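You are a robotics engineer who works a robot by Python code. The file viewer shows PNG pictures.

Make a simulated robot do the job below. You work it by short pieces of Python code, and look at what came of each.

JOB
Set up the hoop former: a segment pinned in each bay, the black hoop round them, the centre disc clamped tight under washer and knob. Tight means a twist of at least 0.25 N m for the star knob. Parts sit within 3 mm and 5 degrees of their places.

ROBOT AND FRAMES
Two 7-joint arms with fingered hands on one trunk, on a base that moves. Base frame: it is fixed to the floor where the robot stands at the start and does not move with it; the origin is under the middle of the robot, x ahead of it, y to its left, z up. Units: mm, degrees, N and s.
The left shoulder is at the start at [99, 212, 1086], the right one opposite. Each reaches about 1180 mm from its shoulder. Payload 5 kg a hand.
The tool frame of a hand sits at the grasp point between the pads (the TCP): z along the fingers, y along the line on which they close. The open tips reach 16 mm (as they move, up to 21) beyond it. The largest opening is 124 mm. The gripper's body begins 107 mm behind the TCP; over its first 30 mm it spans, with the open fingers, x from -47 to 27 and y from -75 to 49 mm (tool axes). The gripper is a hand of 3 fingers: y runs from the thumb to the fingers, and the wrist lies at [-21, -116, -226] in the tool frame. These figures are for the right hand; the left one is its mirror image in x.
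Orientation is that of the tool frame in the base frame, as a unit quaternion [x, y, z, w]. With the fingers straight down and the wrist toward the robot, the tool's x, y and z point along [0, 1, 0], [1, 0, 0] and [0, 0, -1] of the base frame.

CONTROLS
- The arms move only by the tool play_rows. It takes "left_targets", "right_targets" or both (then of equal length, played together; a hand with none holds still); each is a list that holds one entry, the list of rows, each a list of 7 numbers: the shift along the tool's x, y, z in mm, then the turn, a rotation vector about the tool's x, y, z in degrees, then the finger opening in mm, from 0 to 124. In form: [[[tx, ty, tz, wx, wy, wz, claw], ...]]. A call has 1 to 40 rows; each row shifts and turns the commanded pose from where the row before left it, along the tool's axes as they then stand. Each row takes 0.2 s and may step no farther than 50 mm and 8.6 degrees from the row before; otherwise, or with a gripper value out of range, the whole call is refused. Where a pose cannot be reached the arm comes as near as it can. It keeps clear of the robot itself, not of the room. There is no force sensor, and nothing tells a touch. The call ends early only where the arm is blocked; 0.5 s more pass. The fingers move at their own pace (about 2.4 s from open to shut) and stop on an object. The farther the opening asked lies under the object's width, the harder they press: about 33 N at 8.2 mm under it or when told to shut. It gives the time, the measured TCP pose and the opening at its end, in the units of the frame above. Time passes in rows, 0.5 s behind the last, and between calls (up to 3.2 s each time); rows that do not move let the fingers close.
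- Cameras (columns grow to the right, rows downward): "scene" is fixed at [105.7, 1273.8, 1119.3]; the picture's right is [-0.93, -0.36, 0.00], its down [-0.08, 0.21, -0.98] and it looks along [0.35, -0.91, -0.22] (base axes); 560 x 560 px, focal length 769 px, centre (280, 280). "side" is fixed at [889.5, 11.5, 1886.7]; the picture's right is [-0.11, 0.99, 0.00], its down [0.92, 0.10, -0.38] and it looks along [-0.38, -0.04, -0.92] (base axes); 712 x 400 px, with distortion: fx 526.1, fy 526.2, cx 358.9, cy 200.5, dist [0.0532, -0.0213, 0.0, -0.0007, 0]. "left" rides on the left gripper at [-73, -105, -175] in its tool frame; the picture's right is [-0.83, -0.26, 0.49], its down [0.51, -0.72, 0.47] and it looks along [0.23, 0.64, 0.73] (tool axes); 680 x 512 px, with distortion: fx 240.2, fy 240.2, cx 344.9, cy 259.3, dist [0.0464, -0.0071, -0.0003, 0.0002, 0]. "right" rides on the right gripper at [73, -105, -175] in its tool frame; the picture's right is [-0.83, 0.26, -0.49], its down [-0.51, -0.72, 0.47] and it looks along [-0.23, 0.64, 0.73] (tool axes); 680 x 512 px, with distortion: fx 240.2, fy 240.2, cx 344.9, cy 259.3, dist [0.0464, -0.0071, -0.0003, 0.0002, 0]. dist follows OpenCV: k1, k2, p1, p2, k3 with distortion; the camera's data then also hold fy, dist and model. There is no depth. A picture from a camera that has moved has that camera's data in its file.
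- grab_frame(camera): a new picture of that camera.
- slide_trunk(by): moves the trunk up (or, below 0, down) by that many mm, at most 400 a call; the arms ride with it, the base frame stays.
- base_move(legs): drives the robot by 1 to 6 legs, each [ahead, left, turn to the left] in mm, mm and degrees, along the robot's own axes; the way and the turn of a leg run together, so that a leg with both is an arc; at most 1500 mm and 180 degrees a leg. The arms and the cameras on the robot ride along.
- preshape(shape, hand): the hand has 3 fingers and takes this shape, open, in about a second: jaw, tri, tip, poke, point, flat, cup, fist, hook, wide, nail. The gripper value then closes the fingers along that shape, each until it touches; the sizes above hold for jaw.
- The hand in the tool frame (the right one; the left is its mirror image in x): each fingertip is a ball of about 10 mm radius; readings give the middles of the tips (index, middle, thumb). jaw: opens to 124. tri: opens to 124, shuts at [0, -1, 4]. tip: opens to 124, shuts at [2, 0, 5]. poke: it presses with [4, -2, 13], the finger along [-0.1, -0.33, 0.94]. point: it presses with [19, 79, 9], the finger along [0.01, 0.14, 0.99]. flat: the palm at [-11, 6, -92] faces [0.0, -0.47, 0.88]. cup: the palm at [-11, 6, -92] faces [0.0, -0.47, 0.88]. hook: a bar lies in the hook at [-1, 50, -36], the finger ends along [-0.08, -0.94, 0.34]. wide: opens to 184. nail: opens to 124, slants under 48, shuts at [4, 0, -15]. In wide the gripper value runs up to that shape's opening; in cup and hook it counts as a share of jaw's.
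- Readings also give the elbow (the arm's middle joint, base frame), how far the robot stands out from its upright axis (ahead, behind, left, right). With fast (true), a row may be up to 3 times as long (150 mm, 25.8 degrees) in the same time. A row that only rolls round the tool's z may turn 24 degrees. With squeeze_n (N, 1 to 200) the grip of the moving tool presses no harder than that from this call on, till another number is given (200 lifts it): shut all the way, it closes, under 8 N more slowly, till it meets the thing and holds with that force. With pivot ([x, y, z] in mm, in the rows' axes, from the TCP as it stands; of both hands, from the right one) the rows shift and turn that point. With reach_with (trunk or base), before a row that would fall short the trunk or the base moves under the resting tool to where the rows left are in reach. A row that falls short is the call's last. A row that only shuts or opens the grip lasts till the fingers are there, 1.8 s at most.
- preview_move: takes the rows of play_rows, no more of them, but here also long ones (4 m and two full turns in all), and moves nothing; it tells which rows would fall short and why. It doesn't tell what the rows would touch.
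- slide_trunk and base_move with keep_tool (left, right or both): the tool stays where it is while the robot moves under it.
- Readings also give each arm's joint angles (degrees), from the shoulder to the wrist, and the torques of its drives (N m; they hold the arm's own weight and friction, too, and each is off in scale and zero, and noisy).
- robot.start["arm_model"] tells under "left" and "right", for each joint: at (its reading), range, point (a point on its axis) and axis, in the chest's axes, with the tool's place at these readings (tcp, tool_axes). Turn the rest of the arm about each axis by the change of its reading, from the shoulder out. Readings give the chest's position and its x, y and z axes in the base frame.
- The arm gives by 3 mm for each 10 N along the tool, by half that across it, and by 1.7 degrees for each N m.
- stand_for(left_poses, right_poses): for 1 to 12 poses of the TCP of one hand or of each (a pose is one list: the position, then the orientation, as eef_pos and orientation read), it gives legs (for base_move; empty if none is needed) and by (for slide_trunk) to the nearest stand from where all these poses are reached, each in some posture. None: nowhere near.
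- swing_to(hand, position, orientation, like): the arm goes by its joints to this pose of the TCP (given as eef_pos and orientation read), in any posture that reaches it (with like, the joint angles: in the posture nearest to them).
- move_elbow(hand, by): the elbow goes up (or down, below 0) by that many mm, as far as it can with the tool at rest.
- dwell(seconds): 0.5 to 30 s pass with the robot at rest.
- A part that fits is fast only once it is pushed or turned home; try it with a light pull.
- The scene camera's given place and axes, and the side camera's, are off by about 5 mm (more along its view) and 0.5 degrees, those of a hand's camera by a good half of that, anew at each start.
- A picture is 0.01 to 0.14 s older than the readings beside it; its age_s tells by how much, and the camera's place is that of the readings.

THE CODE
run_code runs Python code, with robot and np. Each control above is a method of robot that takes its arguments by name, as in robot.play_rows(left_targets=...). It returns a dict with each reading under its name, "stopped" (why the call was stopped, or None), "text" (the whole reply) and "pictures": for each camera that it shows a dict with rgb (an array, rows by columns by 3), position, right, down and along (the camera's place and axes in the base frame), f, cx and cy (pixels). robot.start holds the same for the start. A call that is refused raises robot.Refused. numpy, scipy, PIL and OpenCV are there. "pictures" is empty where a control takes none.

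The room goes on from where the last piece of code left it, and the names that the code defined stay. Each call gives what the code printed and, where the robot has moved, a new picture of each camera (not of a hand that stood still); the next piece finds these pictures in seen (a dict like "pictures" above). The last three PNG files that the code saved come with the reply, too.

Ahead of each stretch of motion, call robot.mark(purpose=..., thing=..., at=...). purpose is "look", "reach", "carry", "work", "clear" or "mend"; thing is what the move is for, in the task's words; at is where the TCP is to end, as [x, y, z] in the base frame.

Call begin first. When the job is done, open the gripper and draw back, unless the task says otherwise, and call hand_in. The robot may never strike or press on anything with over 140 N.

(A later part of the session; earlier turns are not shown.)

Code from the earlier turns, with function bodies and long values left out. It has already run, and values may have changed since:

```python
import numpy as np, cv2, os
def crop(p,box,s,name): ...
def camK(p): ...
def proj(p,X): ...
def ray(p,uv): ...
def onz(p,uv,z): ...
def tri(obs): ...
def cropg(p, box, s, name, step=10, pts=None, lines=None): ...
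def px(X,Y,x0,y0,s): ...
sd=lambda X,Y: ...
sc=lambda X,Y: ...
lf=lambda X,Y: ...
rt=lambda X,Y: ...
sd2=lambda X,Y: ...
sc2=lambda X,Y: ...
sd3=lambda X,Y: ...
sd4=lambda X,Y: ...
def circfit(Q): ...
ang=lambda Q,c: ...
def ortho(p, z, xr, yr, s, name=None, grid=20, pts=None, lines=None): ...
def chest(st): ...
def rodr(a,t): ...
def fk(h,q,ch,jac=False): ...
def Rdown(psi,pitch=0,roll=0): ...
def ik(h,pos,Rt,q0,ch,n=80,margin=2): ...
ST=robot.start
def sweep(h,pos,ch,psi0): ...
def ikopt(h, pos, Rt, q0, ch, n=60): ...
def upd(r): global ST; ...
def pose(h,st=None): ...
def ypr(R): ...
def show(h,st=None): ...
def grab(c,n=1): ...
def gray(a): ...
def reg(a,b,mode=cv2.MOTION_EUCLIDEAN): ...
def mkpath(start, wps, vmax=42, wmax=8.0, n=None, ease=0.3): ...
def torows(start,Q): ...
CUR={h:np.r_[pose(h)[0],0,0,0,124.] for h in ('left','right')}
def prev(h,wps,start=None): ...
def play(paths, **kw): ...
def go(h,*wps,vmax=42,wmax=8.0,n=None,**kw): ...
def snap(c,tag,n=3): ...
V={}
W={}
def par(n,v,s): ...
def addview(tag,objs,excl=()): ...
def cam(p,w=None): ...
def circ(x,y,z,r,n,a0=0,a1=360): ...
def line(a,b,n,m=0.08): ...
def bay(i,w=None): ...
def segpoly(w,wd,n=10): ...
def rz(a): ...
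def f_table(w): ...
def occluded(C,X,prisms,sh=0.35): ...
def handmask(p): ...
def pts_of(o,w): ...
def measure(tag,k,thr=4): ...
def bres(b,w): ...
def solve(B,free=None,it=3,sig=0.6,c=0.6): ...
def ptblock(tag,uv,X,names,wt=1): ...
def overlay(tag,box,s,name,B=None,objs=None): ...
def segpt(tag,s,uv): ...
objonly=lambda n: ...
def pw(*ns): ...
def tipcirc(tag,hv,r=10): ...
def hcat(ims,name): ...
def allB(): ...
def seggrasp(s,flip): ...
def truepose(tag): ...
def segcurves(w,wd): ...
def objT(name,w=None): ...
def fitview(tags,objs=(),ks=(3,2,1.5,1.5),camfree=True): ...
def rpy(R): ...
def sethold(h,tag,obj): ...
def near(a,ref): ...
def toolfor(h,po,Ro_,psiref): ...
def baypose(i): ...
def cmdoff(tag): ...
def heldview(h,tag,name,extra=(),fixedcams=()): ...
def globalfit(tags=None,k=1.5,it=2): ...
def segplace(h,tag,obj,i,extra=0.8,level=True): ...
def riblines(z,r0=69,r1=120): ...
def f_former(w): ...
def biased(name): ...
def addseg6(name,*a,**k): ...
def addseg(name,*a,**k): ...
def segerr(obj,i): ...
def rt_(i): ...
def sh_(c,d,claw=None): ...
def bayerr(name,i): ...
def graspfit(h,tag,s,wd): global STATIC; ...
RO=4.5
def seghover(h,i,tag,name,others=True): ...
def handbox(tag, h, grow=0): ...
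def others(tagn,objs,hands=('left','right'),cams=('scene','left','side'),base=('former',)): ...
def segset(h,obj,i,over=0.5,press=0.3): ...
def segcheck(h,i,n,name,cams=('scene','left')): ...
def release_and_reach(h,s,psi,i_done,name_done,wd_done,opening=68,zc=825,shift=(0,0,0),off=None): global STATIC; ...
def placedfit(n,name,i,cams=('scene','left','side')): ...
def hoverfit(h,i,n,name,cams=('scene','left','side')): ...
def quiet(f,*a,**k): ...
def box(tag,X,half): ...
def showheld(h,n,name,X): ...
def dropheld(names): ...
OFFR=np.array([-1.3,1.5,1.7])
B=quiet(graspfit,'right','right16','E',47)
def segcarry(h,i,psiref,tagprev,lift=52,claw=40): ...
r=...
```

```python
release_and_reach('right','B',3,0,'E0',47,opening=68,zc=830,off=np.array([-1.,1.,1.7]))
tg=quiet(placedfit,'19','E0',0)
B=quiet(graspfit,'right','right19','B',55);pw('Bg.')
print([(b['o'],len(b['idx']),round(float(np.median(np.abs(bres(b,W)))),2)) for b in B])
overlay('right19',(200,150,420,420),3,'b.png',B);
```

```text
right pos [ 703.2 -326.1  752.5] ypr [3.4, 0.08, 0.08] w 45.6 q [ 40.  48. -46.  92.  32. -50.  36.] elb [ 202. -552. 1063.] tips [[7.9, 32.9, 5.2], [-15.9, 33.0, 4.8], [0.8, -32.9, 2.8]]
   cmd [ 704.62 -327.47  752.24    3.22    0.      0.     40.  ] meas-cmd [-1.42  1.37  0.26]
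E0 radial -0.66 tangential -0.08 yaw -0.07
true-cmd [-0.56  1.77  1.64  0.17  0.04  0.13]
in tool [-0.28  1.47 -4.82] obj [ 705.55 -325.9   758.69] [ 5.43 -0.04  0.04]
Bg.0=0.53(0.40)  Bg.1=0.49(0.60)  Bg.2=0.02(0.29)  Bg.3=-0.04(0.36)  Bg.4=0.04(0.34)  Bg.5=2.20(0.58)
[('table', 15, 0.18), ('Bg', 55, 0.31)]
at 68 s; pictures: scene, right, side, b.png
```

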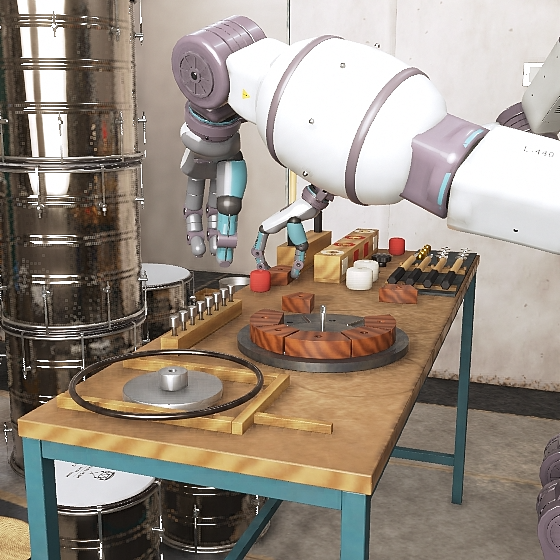

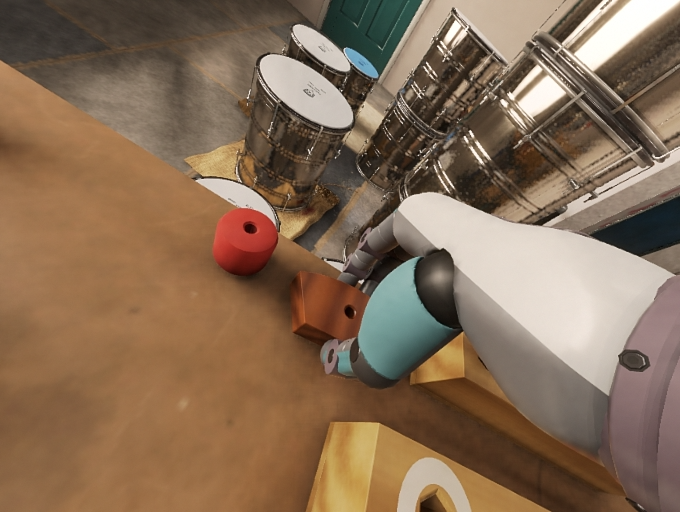

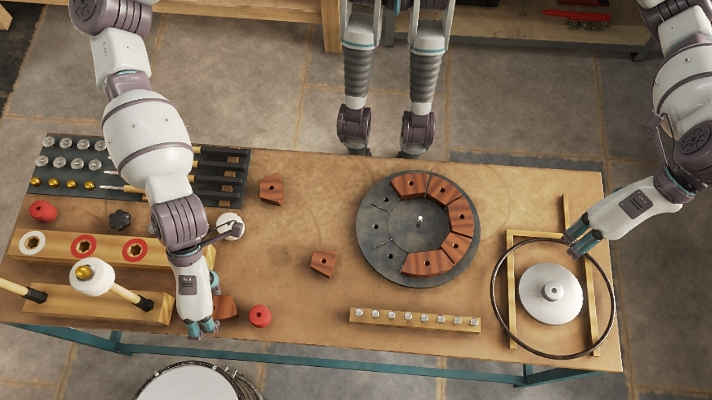

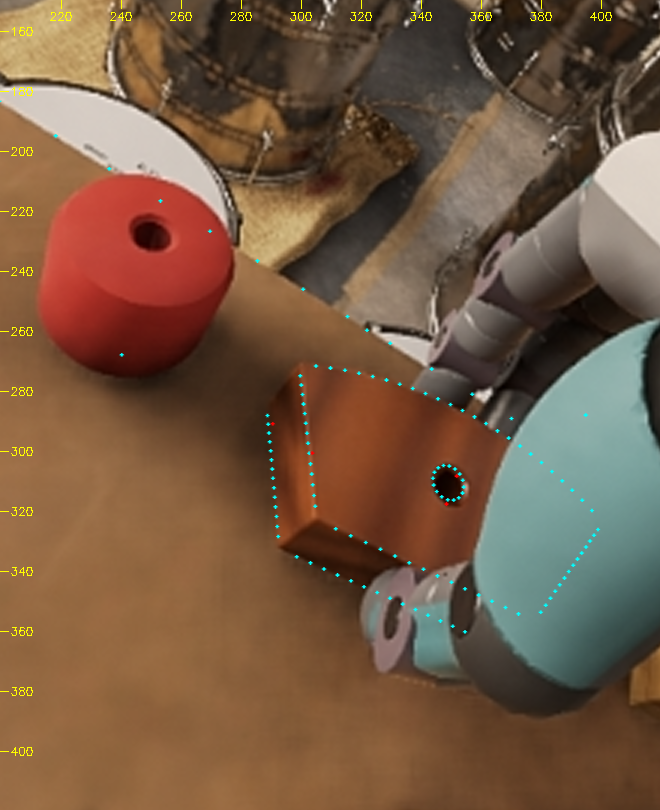

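```python
def segcarry(h,i,psiref,tagprev,lift=52,claw=40,up=32):
    u,v=rt_(i);pt,Rt=baypose(i);t=toolfor(h,pt+RO*u,Rt,psiref);t[4:6]=0
    robot.mark(purpose="carry",thing="segment",at=(t[:3]-RO*u).round().tolist())
    c=CUR[h];t[:3]-=np.array([-.9,1.4,1.5]);zc=t[2]+lift
    m=lambda f,z:np.r_[c[:2]*(1-f)+t[:2]*f,z,c[3]*(1-f)+t[3]*f,0,0,claw]
    go(h,m(0,c[2]+up),m(.15,zc),m(.88,zc),m(1,t[2]+32),m(1,t[2]+11),vmax=36)
segcarry('right',6,-83,'right19',lift=52,up=44)
e=quiet(hoverfit,'right',6,'20','Bh');showheld('right','20','Bh',objT('Bh')[0])
```

```text
right pos [481.5  -0.4 779.4] ypr [-85.18, -0.22, -0.12] w 45.5 q [  13.  -17.  -26.  102.  -56. -115.   92.] elb [ 56. -59. 896.] tips [[7.9, 32.9, 5.2], [-15.9, 33.0, 4.8], [0.8, -32.9, 2.8]]
   cmd [482.95  -0.97 779.34 -85.14   0.     0.    40.  ] meas-cmd [-1.45  0.57  0.06]
true-cmd [-1.58 -0.02  1.77  0.02 -0.25 -0.02]
in tool [-0.05  1.33 -4.74] obj [481.44  -2.3  785.86] [-83.46  -0.01   0.14]
hand cam only: Bh bottom error radial,tangential,z [ 5.61 -0.6  11.19] yaw -0.36 tilt [-0.01  0.14]
in tool [ 0.02  1.29 -4.63] obj [481.5   -2.28 785.77] [-83.66   0.35   0.22]
Bh bottom error radial,tangential,z [ 5.55 -0.36 11.1 ] yaw -0.56 tilt [0.35 0.22]
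at 72 s; pictures: scene, right, side, a.png
```

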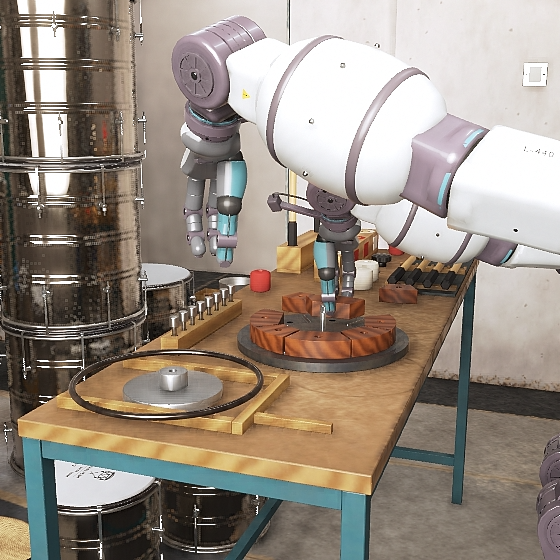

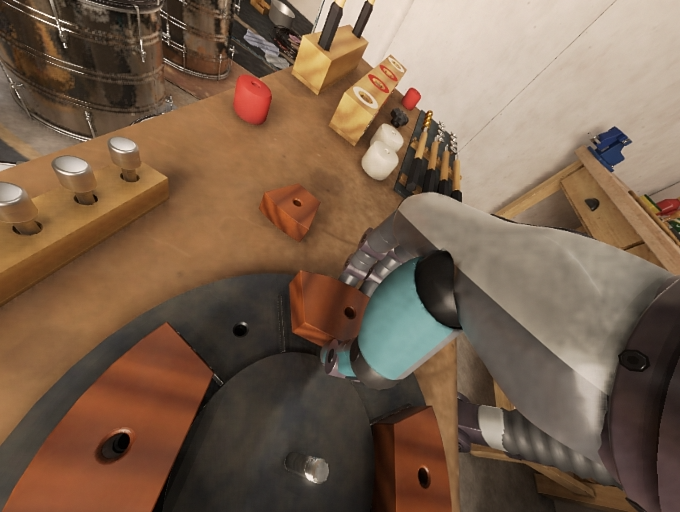

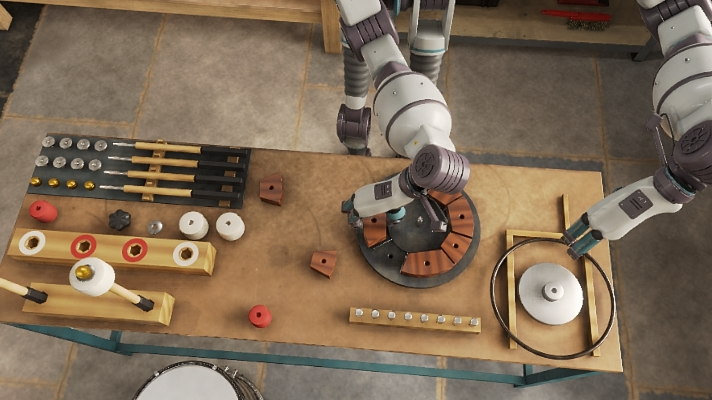

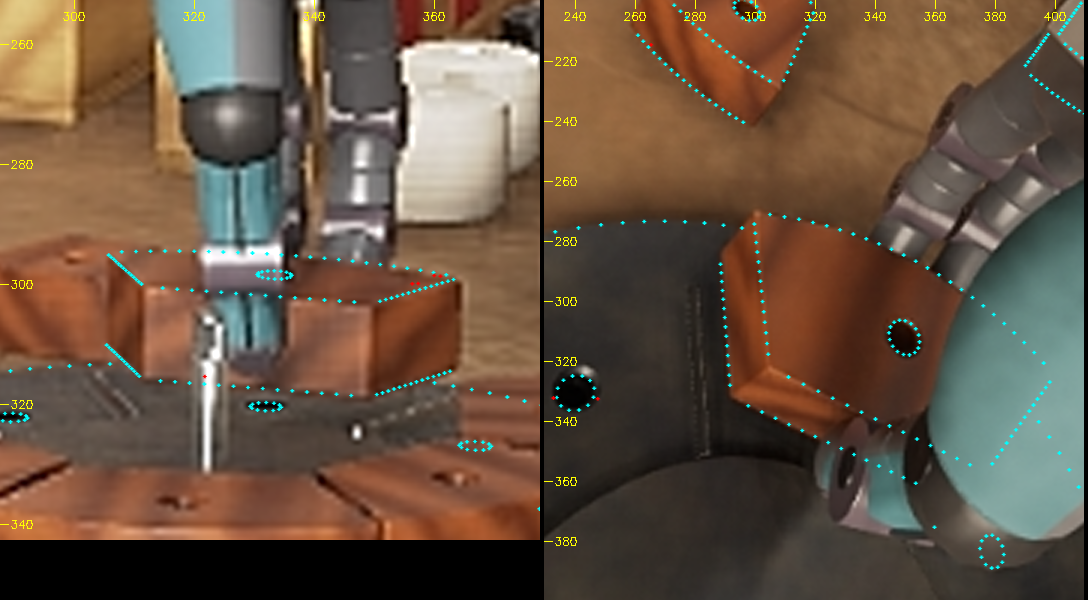

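```python
segset('right','Bh',6,over=.6)
e=quiet(hoverfit,'right',6,'21','Bp');showheld('right','21','Bp',objT('Bp')[0]);dropheld(['Bh','Bp'])
r=prev('right',[[482,3,828,-85,0,0,68],[579,-105,828,-97,0,0,68],[579,-105,754,-97,0,0,68],[579,-105,820,-97,0,0,68],[411,19,820,54,0,0,68],[411,19,769,54,0,0,68],[411,19,828,54,0,0,68],[415,-250,828,99,0,0,68],[415,-250,754,99,0,0,68],[415,-250,820,99,0,0,68],[550,42,820,-36,0,0,68],[550,42,769,-36,0,0,68]]);print(r['text'])
```

```text
Bh bottom error radial,tangential,z [ 5.55 -0.36 11.1 ] yaw -0.56 tilt [0.35 0.22]
right pos [481.2   5.  769.4] ypr [-84.61, -0.22, -0.13] w 45.5 q [  13.  -16.  -28.  100.  -54. -115.   94.] elb [ 62. -67. 895.] tips [[7.9, 32.9, 5.2], [-15.9, 33.0, 4.8], [0.8, -32.9, 2.8]]
   cmd [482.57   5.18 767.94 -84.58   0.     0.    40.  ] meas-cmd [-1.37 -0.18  1.46]
true-cmd [-1.11 -0.11  2.29 -0.03 -0.28  0.02]
in tool [ 0.25  1.16 -4.52] obj [481.81   3.95 774.76] [-83.44  -0.03   0.41]
hand cam only: Bp bottom error radial,tangential,z [-0.69  0.51  0.1 ] yaw -0.34 tilt [-0.03  0.41]
in tool [ 0.31  1.08 -4.33] obj [481.87   4.05 774.57] [-83.46   0.37   0.28]
Bp bottom error radial,tangential,z [-0.71  0.78 -0.09] yaw -0.36 tilt [0.37 0.28]
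every row is in reach
right fingertips at the last pose, as now bent (base frame): [[580.0, 30.0, 765.0], [566.0, 10.0, 765.0], [522.0, 62.0, 767.0]]
at 74 s; pictures: scene, right, side, a.png
```

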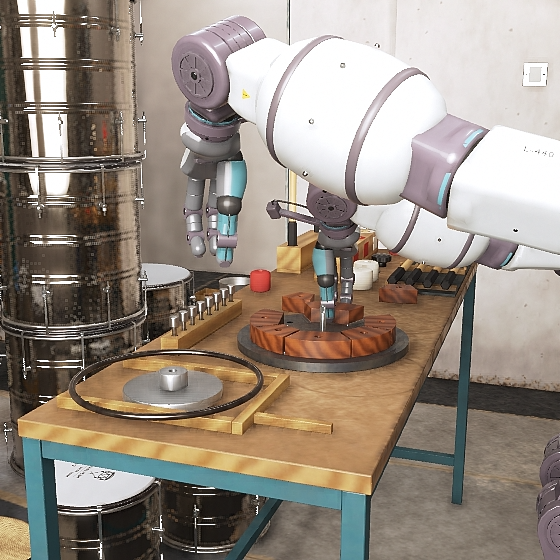

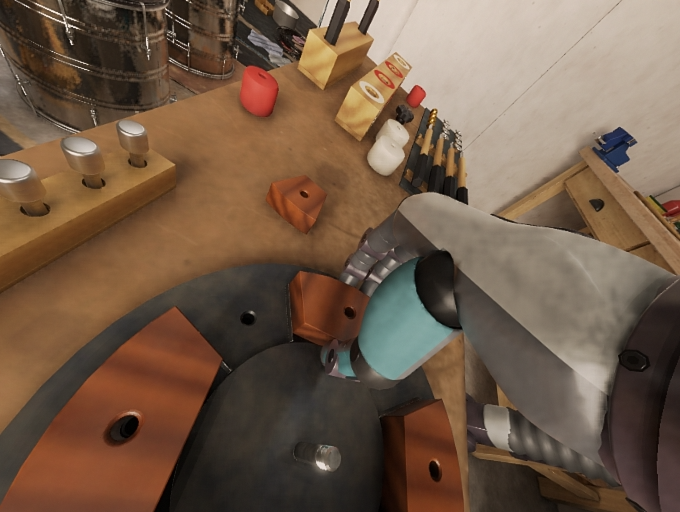

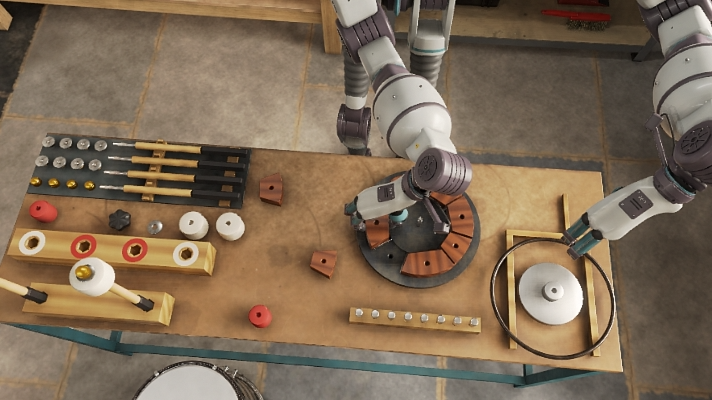

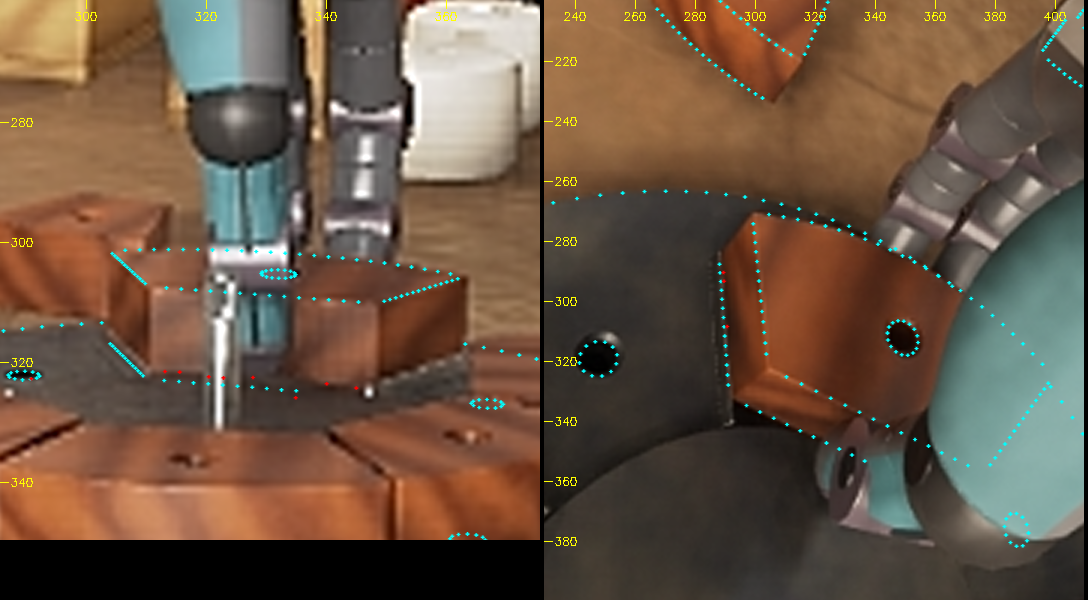

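```python
release_and_reach('right','C',-97,6,'B6',55,opening=68,zc=828,shift=4*Rdown(-97)[:,0],off=np.array([-1.3,0.3,1.7]))
tg=quiet(placedfit,'22','B6',6)
B=quiet(graspfit,'right','right22','C',31);pw('Cg.')
print([(b['o'],len(b['idx']),round(float(np.median(np.abs(bres(b,W)))),2)) for b in B])
overlay('right22',(200,150,420,420),3,'b.png',B);
```

```text
right pos [ 583.6 -106.2  753.2] ypr [-97.11, 0.13, 0.22] w 48.2 q [  25.  -11.  -15.   90.  -46. -115.   99.] elb [ 157. -110.  903.] tips [[7.8, 32.9, 5.0], [-16.1, 33.9, 3.5], [0.8, -32.9, 2.8]]
   cmd [ 583.72 -106.49  752.24  -97.02    0.      0.     40.  ] meas-cmd [-0.12  0.29  0.96]
B6 radial -1.01 tangential 0.44 yaw -1.17
true-cmd [-0.72 -0.04  1.78 -0.02  0.08  0.12]
in tool [-4.37 -0.83 -4.67] obj [ 578.76 -105.18  758.68] [82.74 -0.08 -0.06]
Cg.0=0.13(0.25)  Cg.1=-0.87(0.36)  Cg.2=-0.00(0.30)  Cg.3=0.05(0.37)  Cg.4=-0.08(0.36)  Cg.5=-0.24(0.72)
[('former', 36, 0.11), ('table', 23, 0.1), ('B6', 32, 0.41), ('Cg', 37, 0.16)]
at 78 s; pictures: scene, right, side, b.png
```

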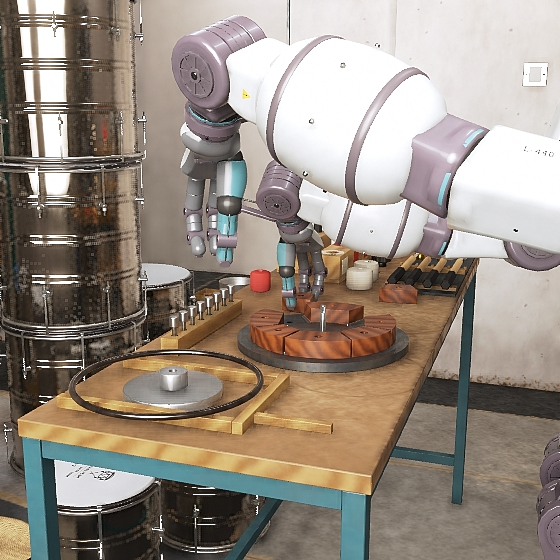

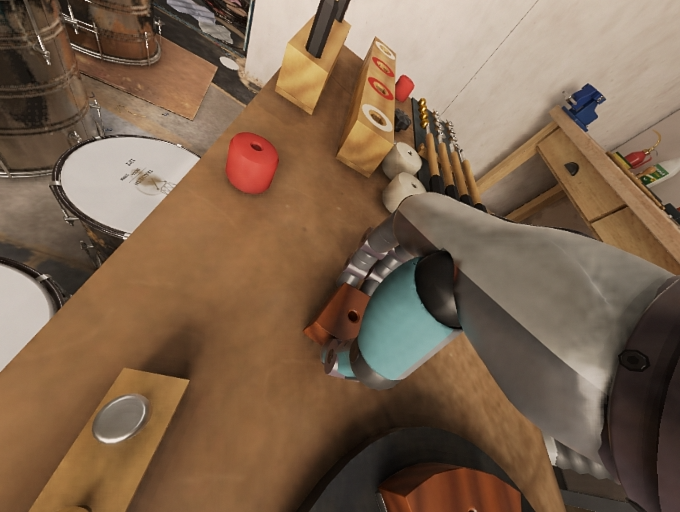

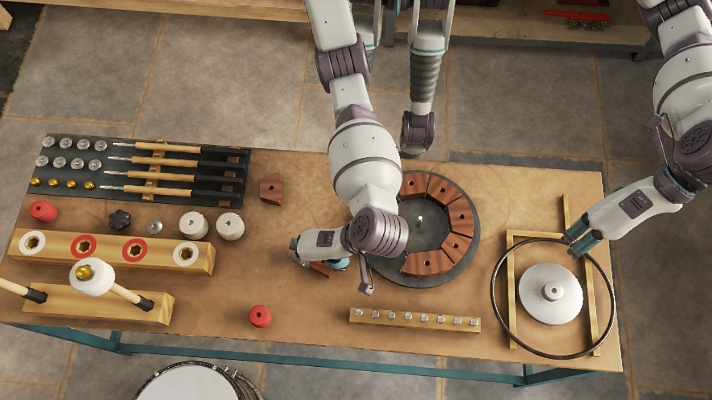

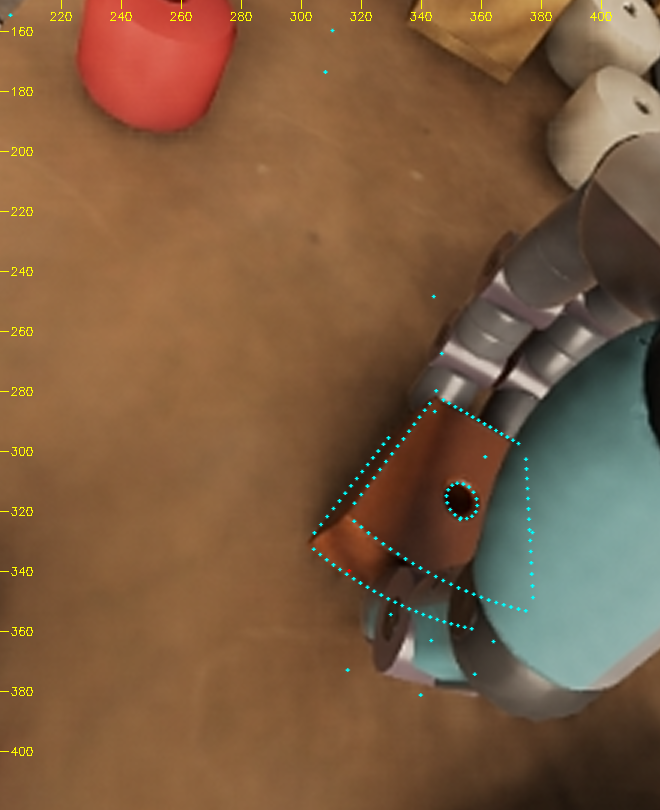

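```python
RO=5.5
segcarry('right',7,54,'right22',lift=50,up=40)
e=quiet(hoverfit,'right',7,'23','Ch');showheld('right','23','Ch',objT('Ch')[0])
```

```text
right pos [405.2  18.2 780.4] ypr [54.25, 0.15, -0.29] w 48.0 q [ 22.  34. -50. 125.  25. -65.   6.] elb [ 118. -455.  946.] tips [[7.8, 32.9, 5.0], [-16.1, 33.9, 3.5], [0.8, -32.9, 2.8]]
   cmd [407.13  18.73 779.5   54.12   0.     0.    40.  ] meas-cmd [-1.93 -0.53  0.9 ]
true-cmd [-2.15  1.8   2.14  0.11  0.15 -0.09]
in tool [-3.96 -0.9  -4.65] obj [407.67  17.49 786.3 ] [-125.96    0.11   -0.45]
hand cam only: Ch bottom error radial,tangential,z [ 6.19 -1.61 11.63] yaw 0.14 tilt [ 0.11 -0.45]
in tool [-4.46 -0.82 -4.44] obj [408.17  17.22 786.14] [-125.99   -0.34   -0.11]
Ch bottom error radial,tangential,z [ 5.95 -1.27 11.47] yaw 0.11 tilt [-0.34 -0.11]
at 83 s; pictures: scene, right, side, a.png
```

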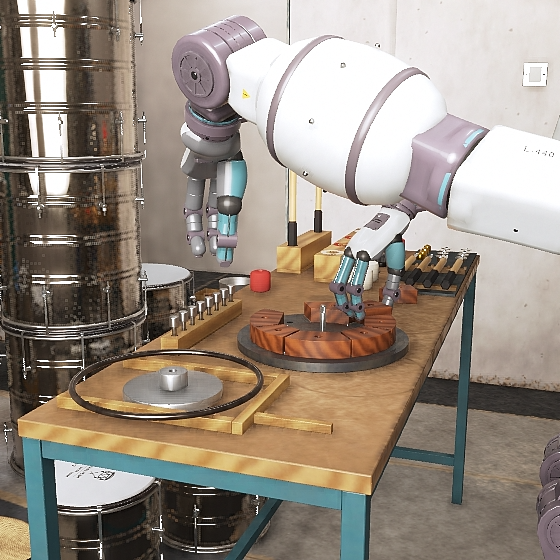

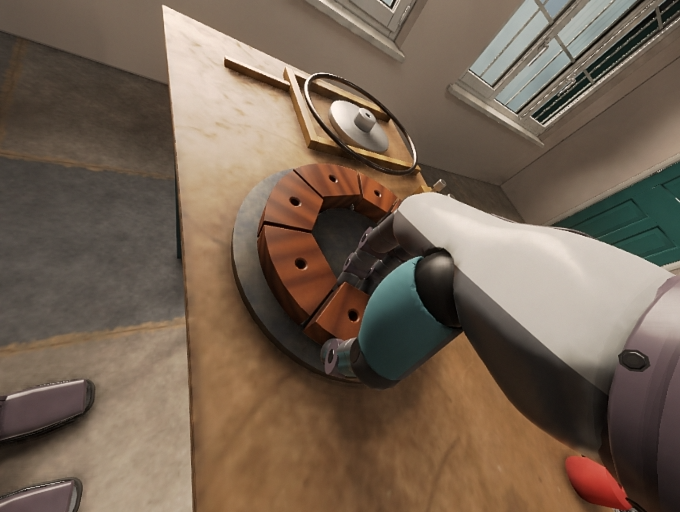

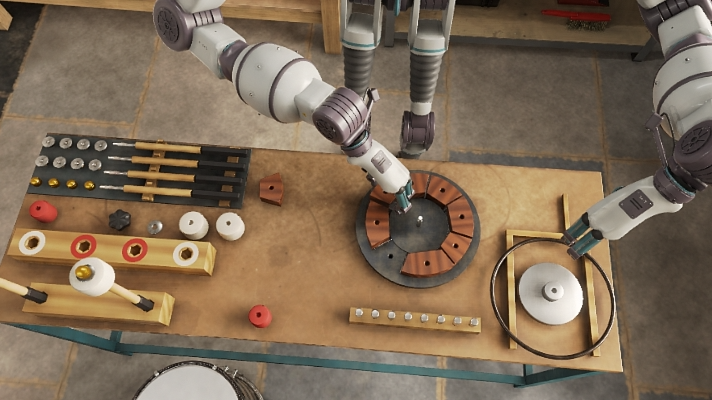

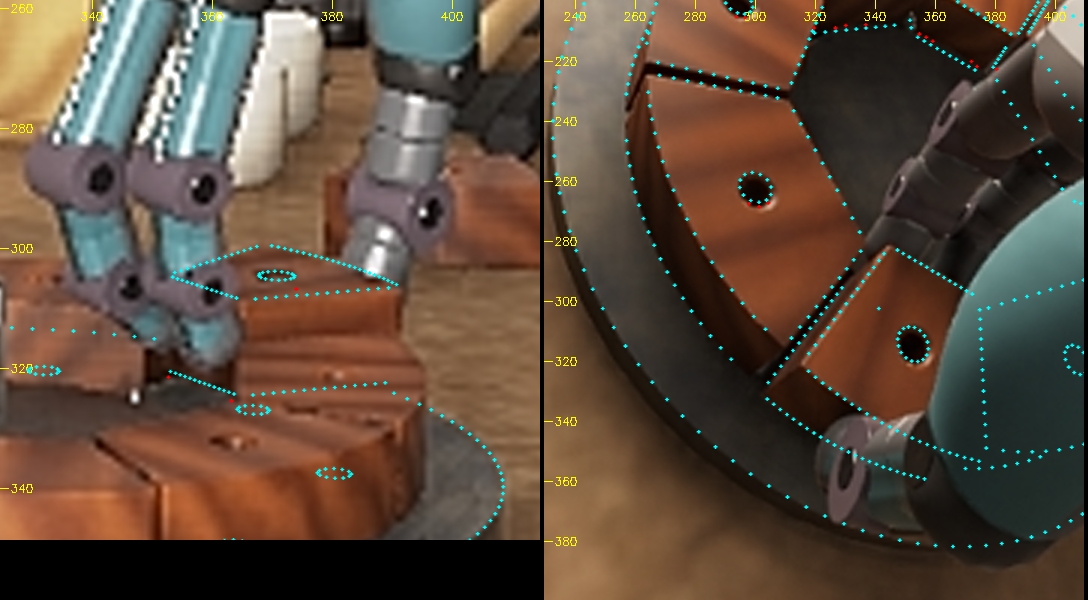

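```python
segset('right','Ch',7,over=.3)
e=quiet(hoverfit,'right',7,'24','Cp');showheld('right','24','Cp',objT('Cp')[0]);dropheld(['Ch','Cp'])
```

```text
Ch bottom error radial,tangential,z [ 5.95 -1.27 11.47] yaw 0.11 tilt [-0.34 -0.11]
right pos [410.1  23.7 770.1] ypr [54.25, 0.07, -0.14] w 48.0 q [ 23.  33. -51. 123.  25. -64.   5.] elb [ 117. -449.  945.] tips [[8.1, 33.0, 4.8], [-16.1, 33.9, 3.5], [0.8, -32.9, 2.8]]
   cmd [411.84  23.03 767.72  54.     0.     0.    40.  ] meas-cmd [-1.74  0.67  2.38]
true-cmd [-1.79  1.86  2.81  0.18  0.12  0.04]
in tool [-4.08 -0.83 -4.38] obj [412.89  21.84 774.91] [-125.97   -0.92    0.1 ]
hand cam only: Cp bottom error radial,tangential,z [-0.66 -0.46  0.25] yaw 0.13 tilt [-0.92  0.1 ]
in tool [-4.05 -0.81 -4.34] obj [412.87  21.88 774.86] [-125.87   -0.69   -0.12]
Cp bottom error radial,tangential,z [-0.57 -0.39  0.2 ] yaw 0.24 tilt [-0.69 -0.12]
at 85 s; pictures: scene, right, side, a.png
```

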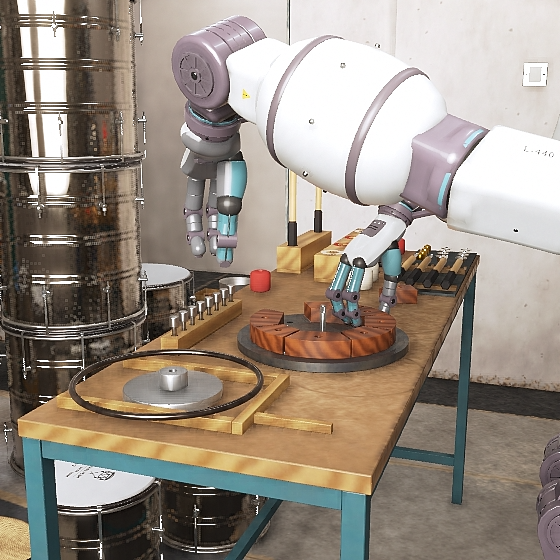

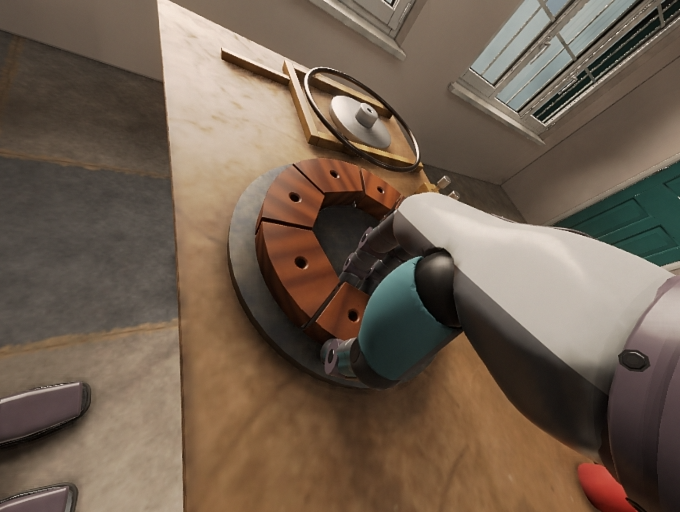

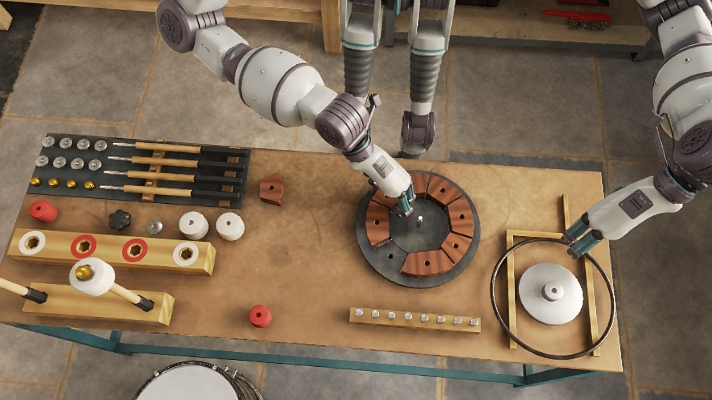

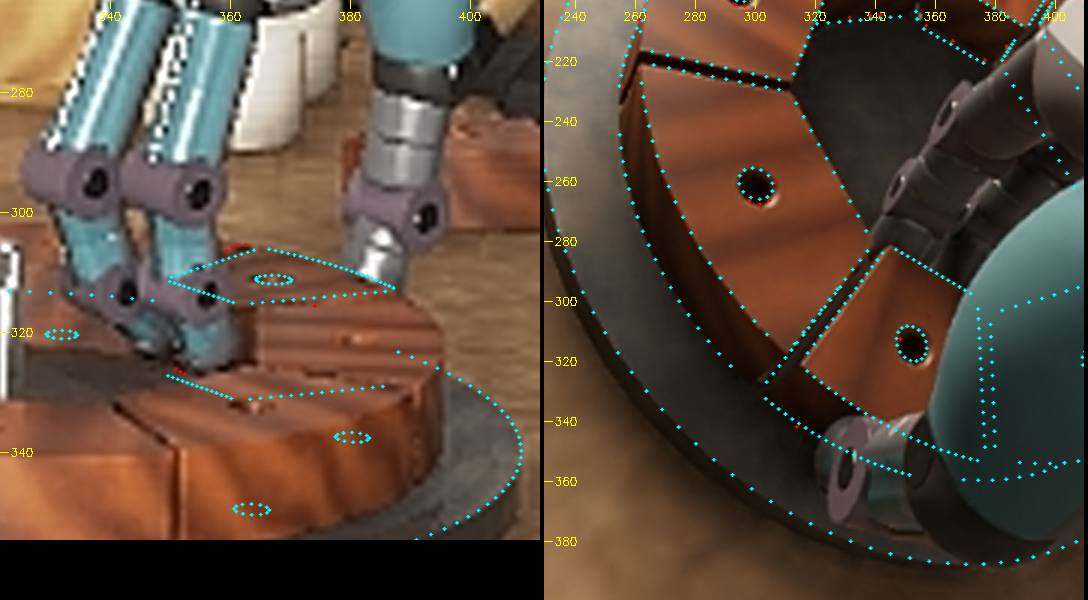

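```python
print(onz(cam('side22'),[(242,171),(239,184),(236,197),(247,190)],748))
release_and_reach('right','F',99,7,'C7',31,opening=66,zc=828,off=np.array([-2.2,1.7,1.9]))
tg=quiet(placedfit,'25','C7',7)
B=quiet(graspfit,'right','right25','F',39);pw('Fg.')
print([(b['o'],len(b['idx']),round(float(np.median(np.abs(bres(b,W)))),2)) for b in B])
assert 42<ST['right_width']<52 and abs(W['Fg.5'])<4
overlay('right25',(200,150,420,420),3,'b.png',B)
segcarry('right',5,-36,'right25',lift=50,up=40)
e=quiet(hoverfit,'right',5,'26','Fh');showheld('right','26','Fh',objT('Fh')[0])
```

```text
[[ 376.16 -327.58  748.  ]
 [ 410.5  -328.17  748.  ]
 [ 444.14 -328.73  748.  ]
 [ 423.78 -306.54  748.  ]]
right pos [ 416.4 -251.2  752.7] ypr [98.95, 0.0, 0.0] w 46.7 q [ 29.  61. -48. 110.  89. -59. -73.] elb [ 122. -619. 1114.] tips [[8.8, 32.0, 5.1], [-14.9, 32.1, 3.8], [0.0, -34.1, 3.3]]
   cmd [ 417.28 -252.82  752.04   99.13    0.      0.     40.  ] meas-cmd [-0.88  1.62  0.66]
C7 radial -0.40 tangential 0.45 yaw 0.56
true-cmd [-1.89  2.24  1.78 -0.27 -0.    0.05]
in tool [ 0.54  0.39 -4.9 ] obj [ 414.8  -250.28  758.71] [99.41  0.33  0.19]
Fg.0=-0.06(0.25)  Fg.1=-0.54(0.40)  Fg.2=0.03(0.29)  Fg.3=-0.24(0.34)  Fg.4=0.30(0.34)  Fg.5=0.28(0.55)
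[('former', 38, 0.17), ('table', 87, 0.19), ('L1', 60, 0.24), ('D4', 19, 0.25), ('A2', 71, 0.28), ('G3', 63, 0.19), ('E0', 77, 0.26), ('B6', 10, 0.1), ('C7', 70, 0.2), ('Fg', 51, 0.29)]
right pos [551.4  38.7 780.6] ypr [-36.77, 0.1, 0.05] w 46.4 q [  24.    2.  -42.  104.  -28. -101.   71.] elb [ 138. -205.  884.] tips [[8.3, 32.3, 4.5], [-15.5, 31.9, 4.0], [0.0, -34.1, 3.3]]
   cmd [552.79  37.68 779.27 -36.65   0.     0.    40.  ] meas-cmd [-1.39  1.02  1.33]
true-cmd [-0.91  1.09  1.79 -0.15  0.    0.25]
in tool [ 0.46 -0.12 -4.86] obj [552.05  39.2  785.92] [-36.4    1.07   0.39]
hand cam only: Fh bottom error radial,tangential,z [ 5.    0.15 11.26] yaw -0.3 tilt [1.07 0.39]
in tool [ 0.54 -0.12 -5.02] obj [552.1   39.26 786.08] [-36.38   0.96   0.53]
Fh bottom error radial,tangential,z [ 4.93  0.19 11.42] yaw -0.28 tilt [0.96 0.53]
at 95 s; pictures: scene, right, side, b.png, a.png
```

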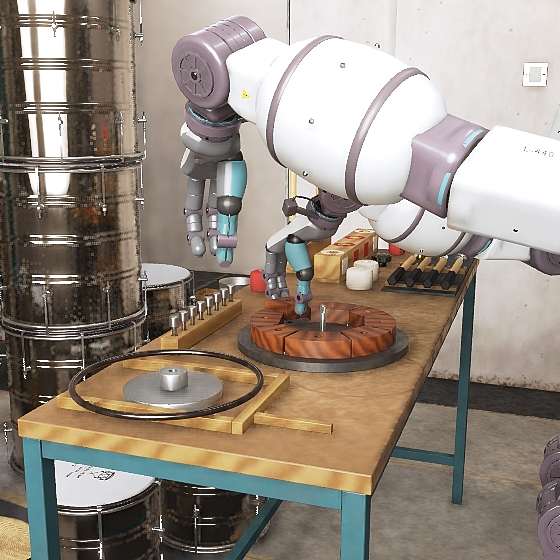

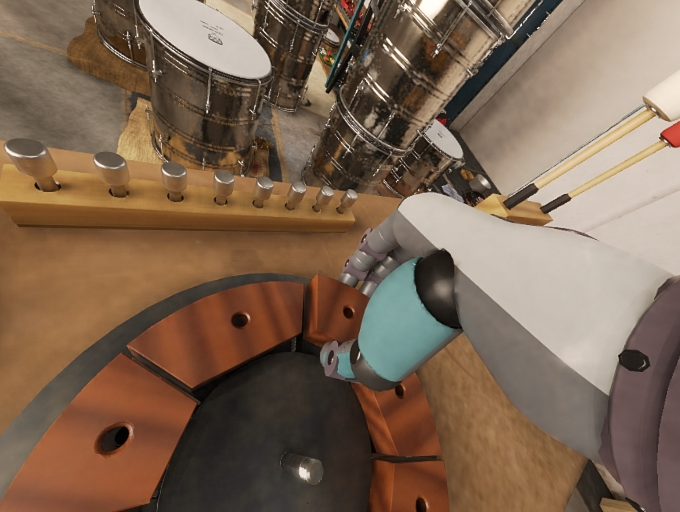

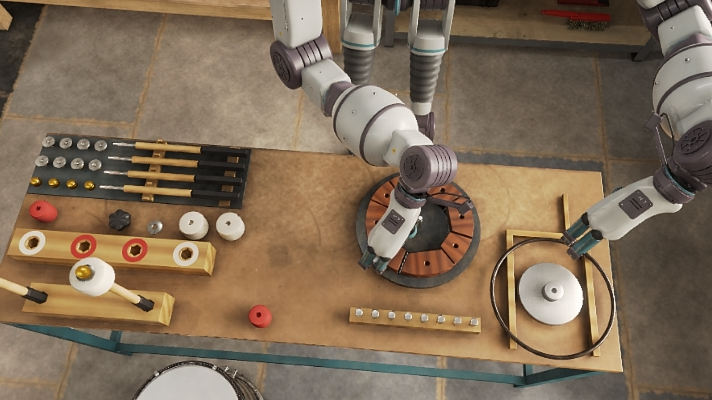

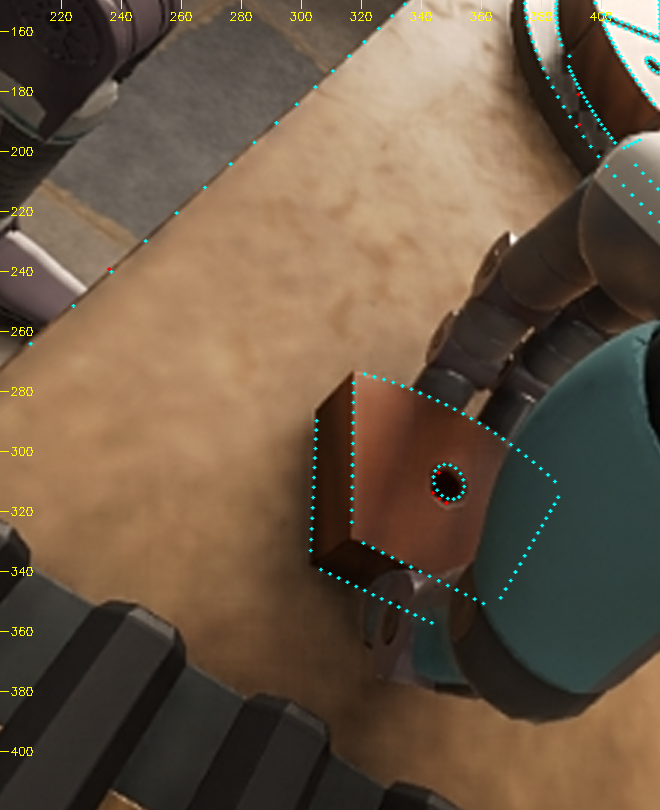

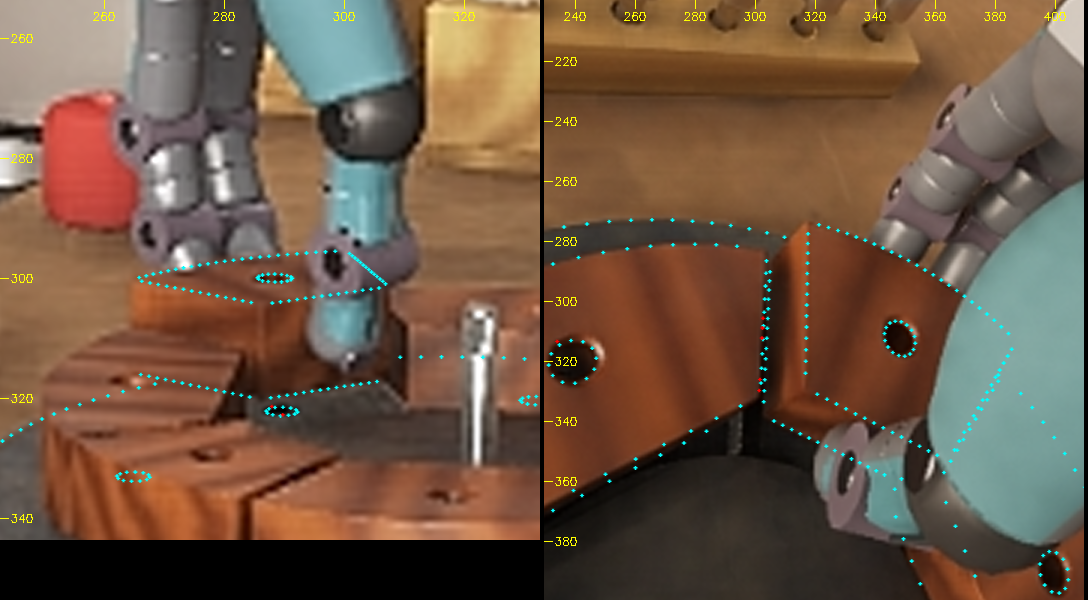

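```python
segset('right','Fh',5,over=.3)
e=quiet(hoverfit,'right',5,'27','Fp');showheld('right','27','Fp',objT('Fp')[0]);dropheld(['Fh','Fp'])
cropg(V['right26'],(0,120,380,240),3.8,'b.png',20)
cropg(V['scene27'],(155,280,245,355),12,'c.png',10);
```

```text
Fh bottom error radial,tangential,z [ 4.93  0.19 11.42] yaw -0.28 tilt [0.96 0.53]
right pos [546.9  42.1 770. ] ypr [-36.77, 0.05, 0.15] w 46.4 q [  23.    2.  -43.  104.  -29. -100.   72.] elb [ 133. -206.  884.] tips [[8.3, 32.3, 4.5], [-15.5, 31.9, 4.0], [0.0, -34.1, 3.3]]
   cmd [548.45  40.61 767.55 -36.37   0.     0.    40.  ] meas-cmd [-1.55  1.49  2.45]
true-cmd [-0.53  1.68  2.12 -0.37 -0.    0.29]
in tool [ 0.98 -0.27 -4.91] obj [548.29  43.21 774.58] [-35.93   0.78   0.37]
hand cam only: Fp bottom error radial,tangential,z [-0.41  1.04 -0.08] yaw 0.17 tilt [0.78 0.37]
in tool [ 0.91 -0.12 -4.79] obj [548.36  43.06 774.48] [-35.96   0.54   0.35]
Fp bottom error radial,tangential,z [-0.24  0.84 -0.19] yaw 0.15 tilt [0.54 0.35]
at 96 s; pictures: scene, right, side, a.png, b.png, c.png
```

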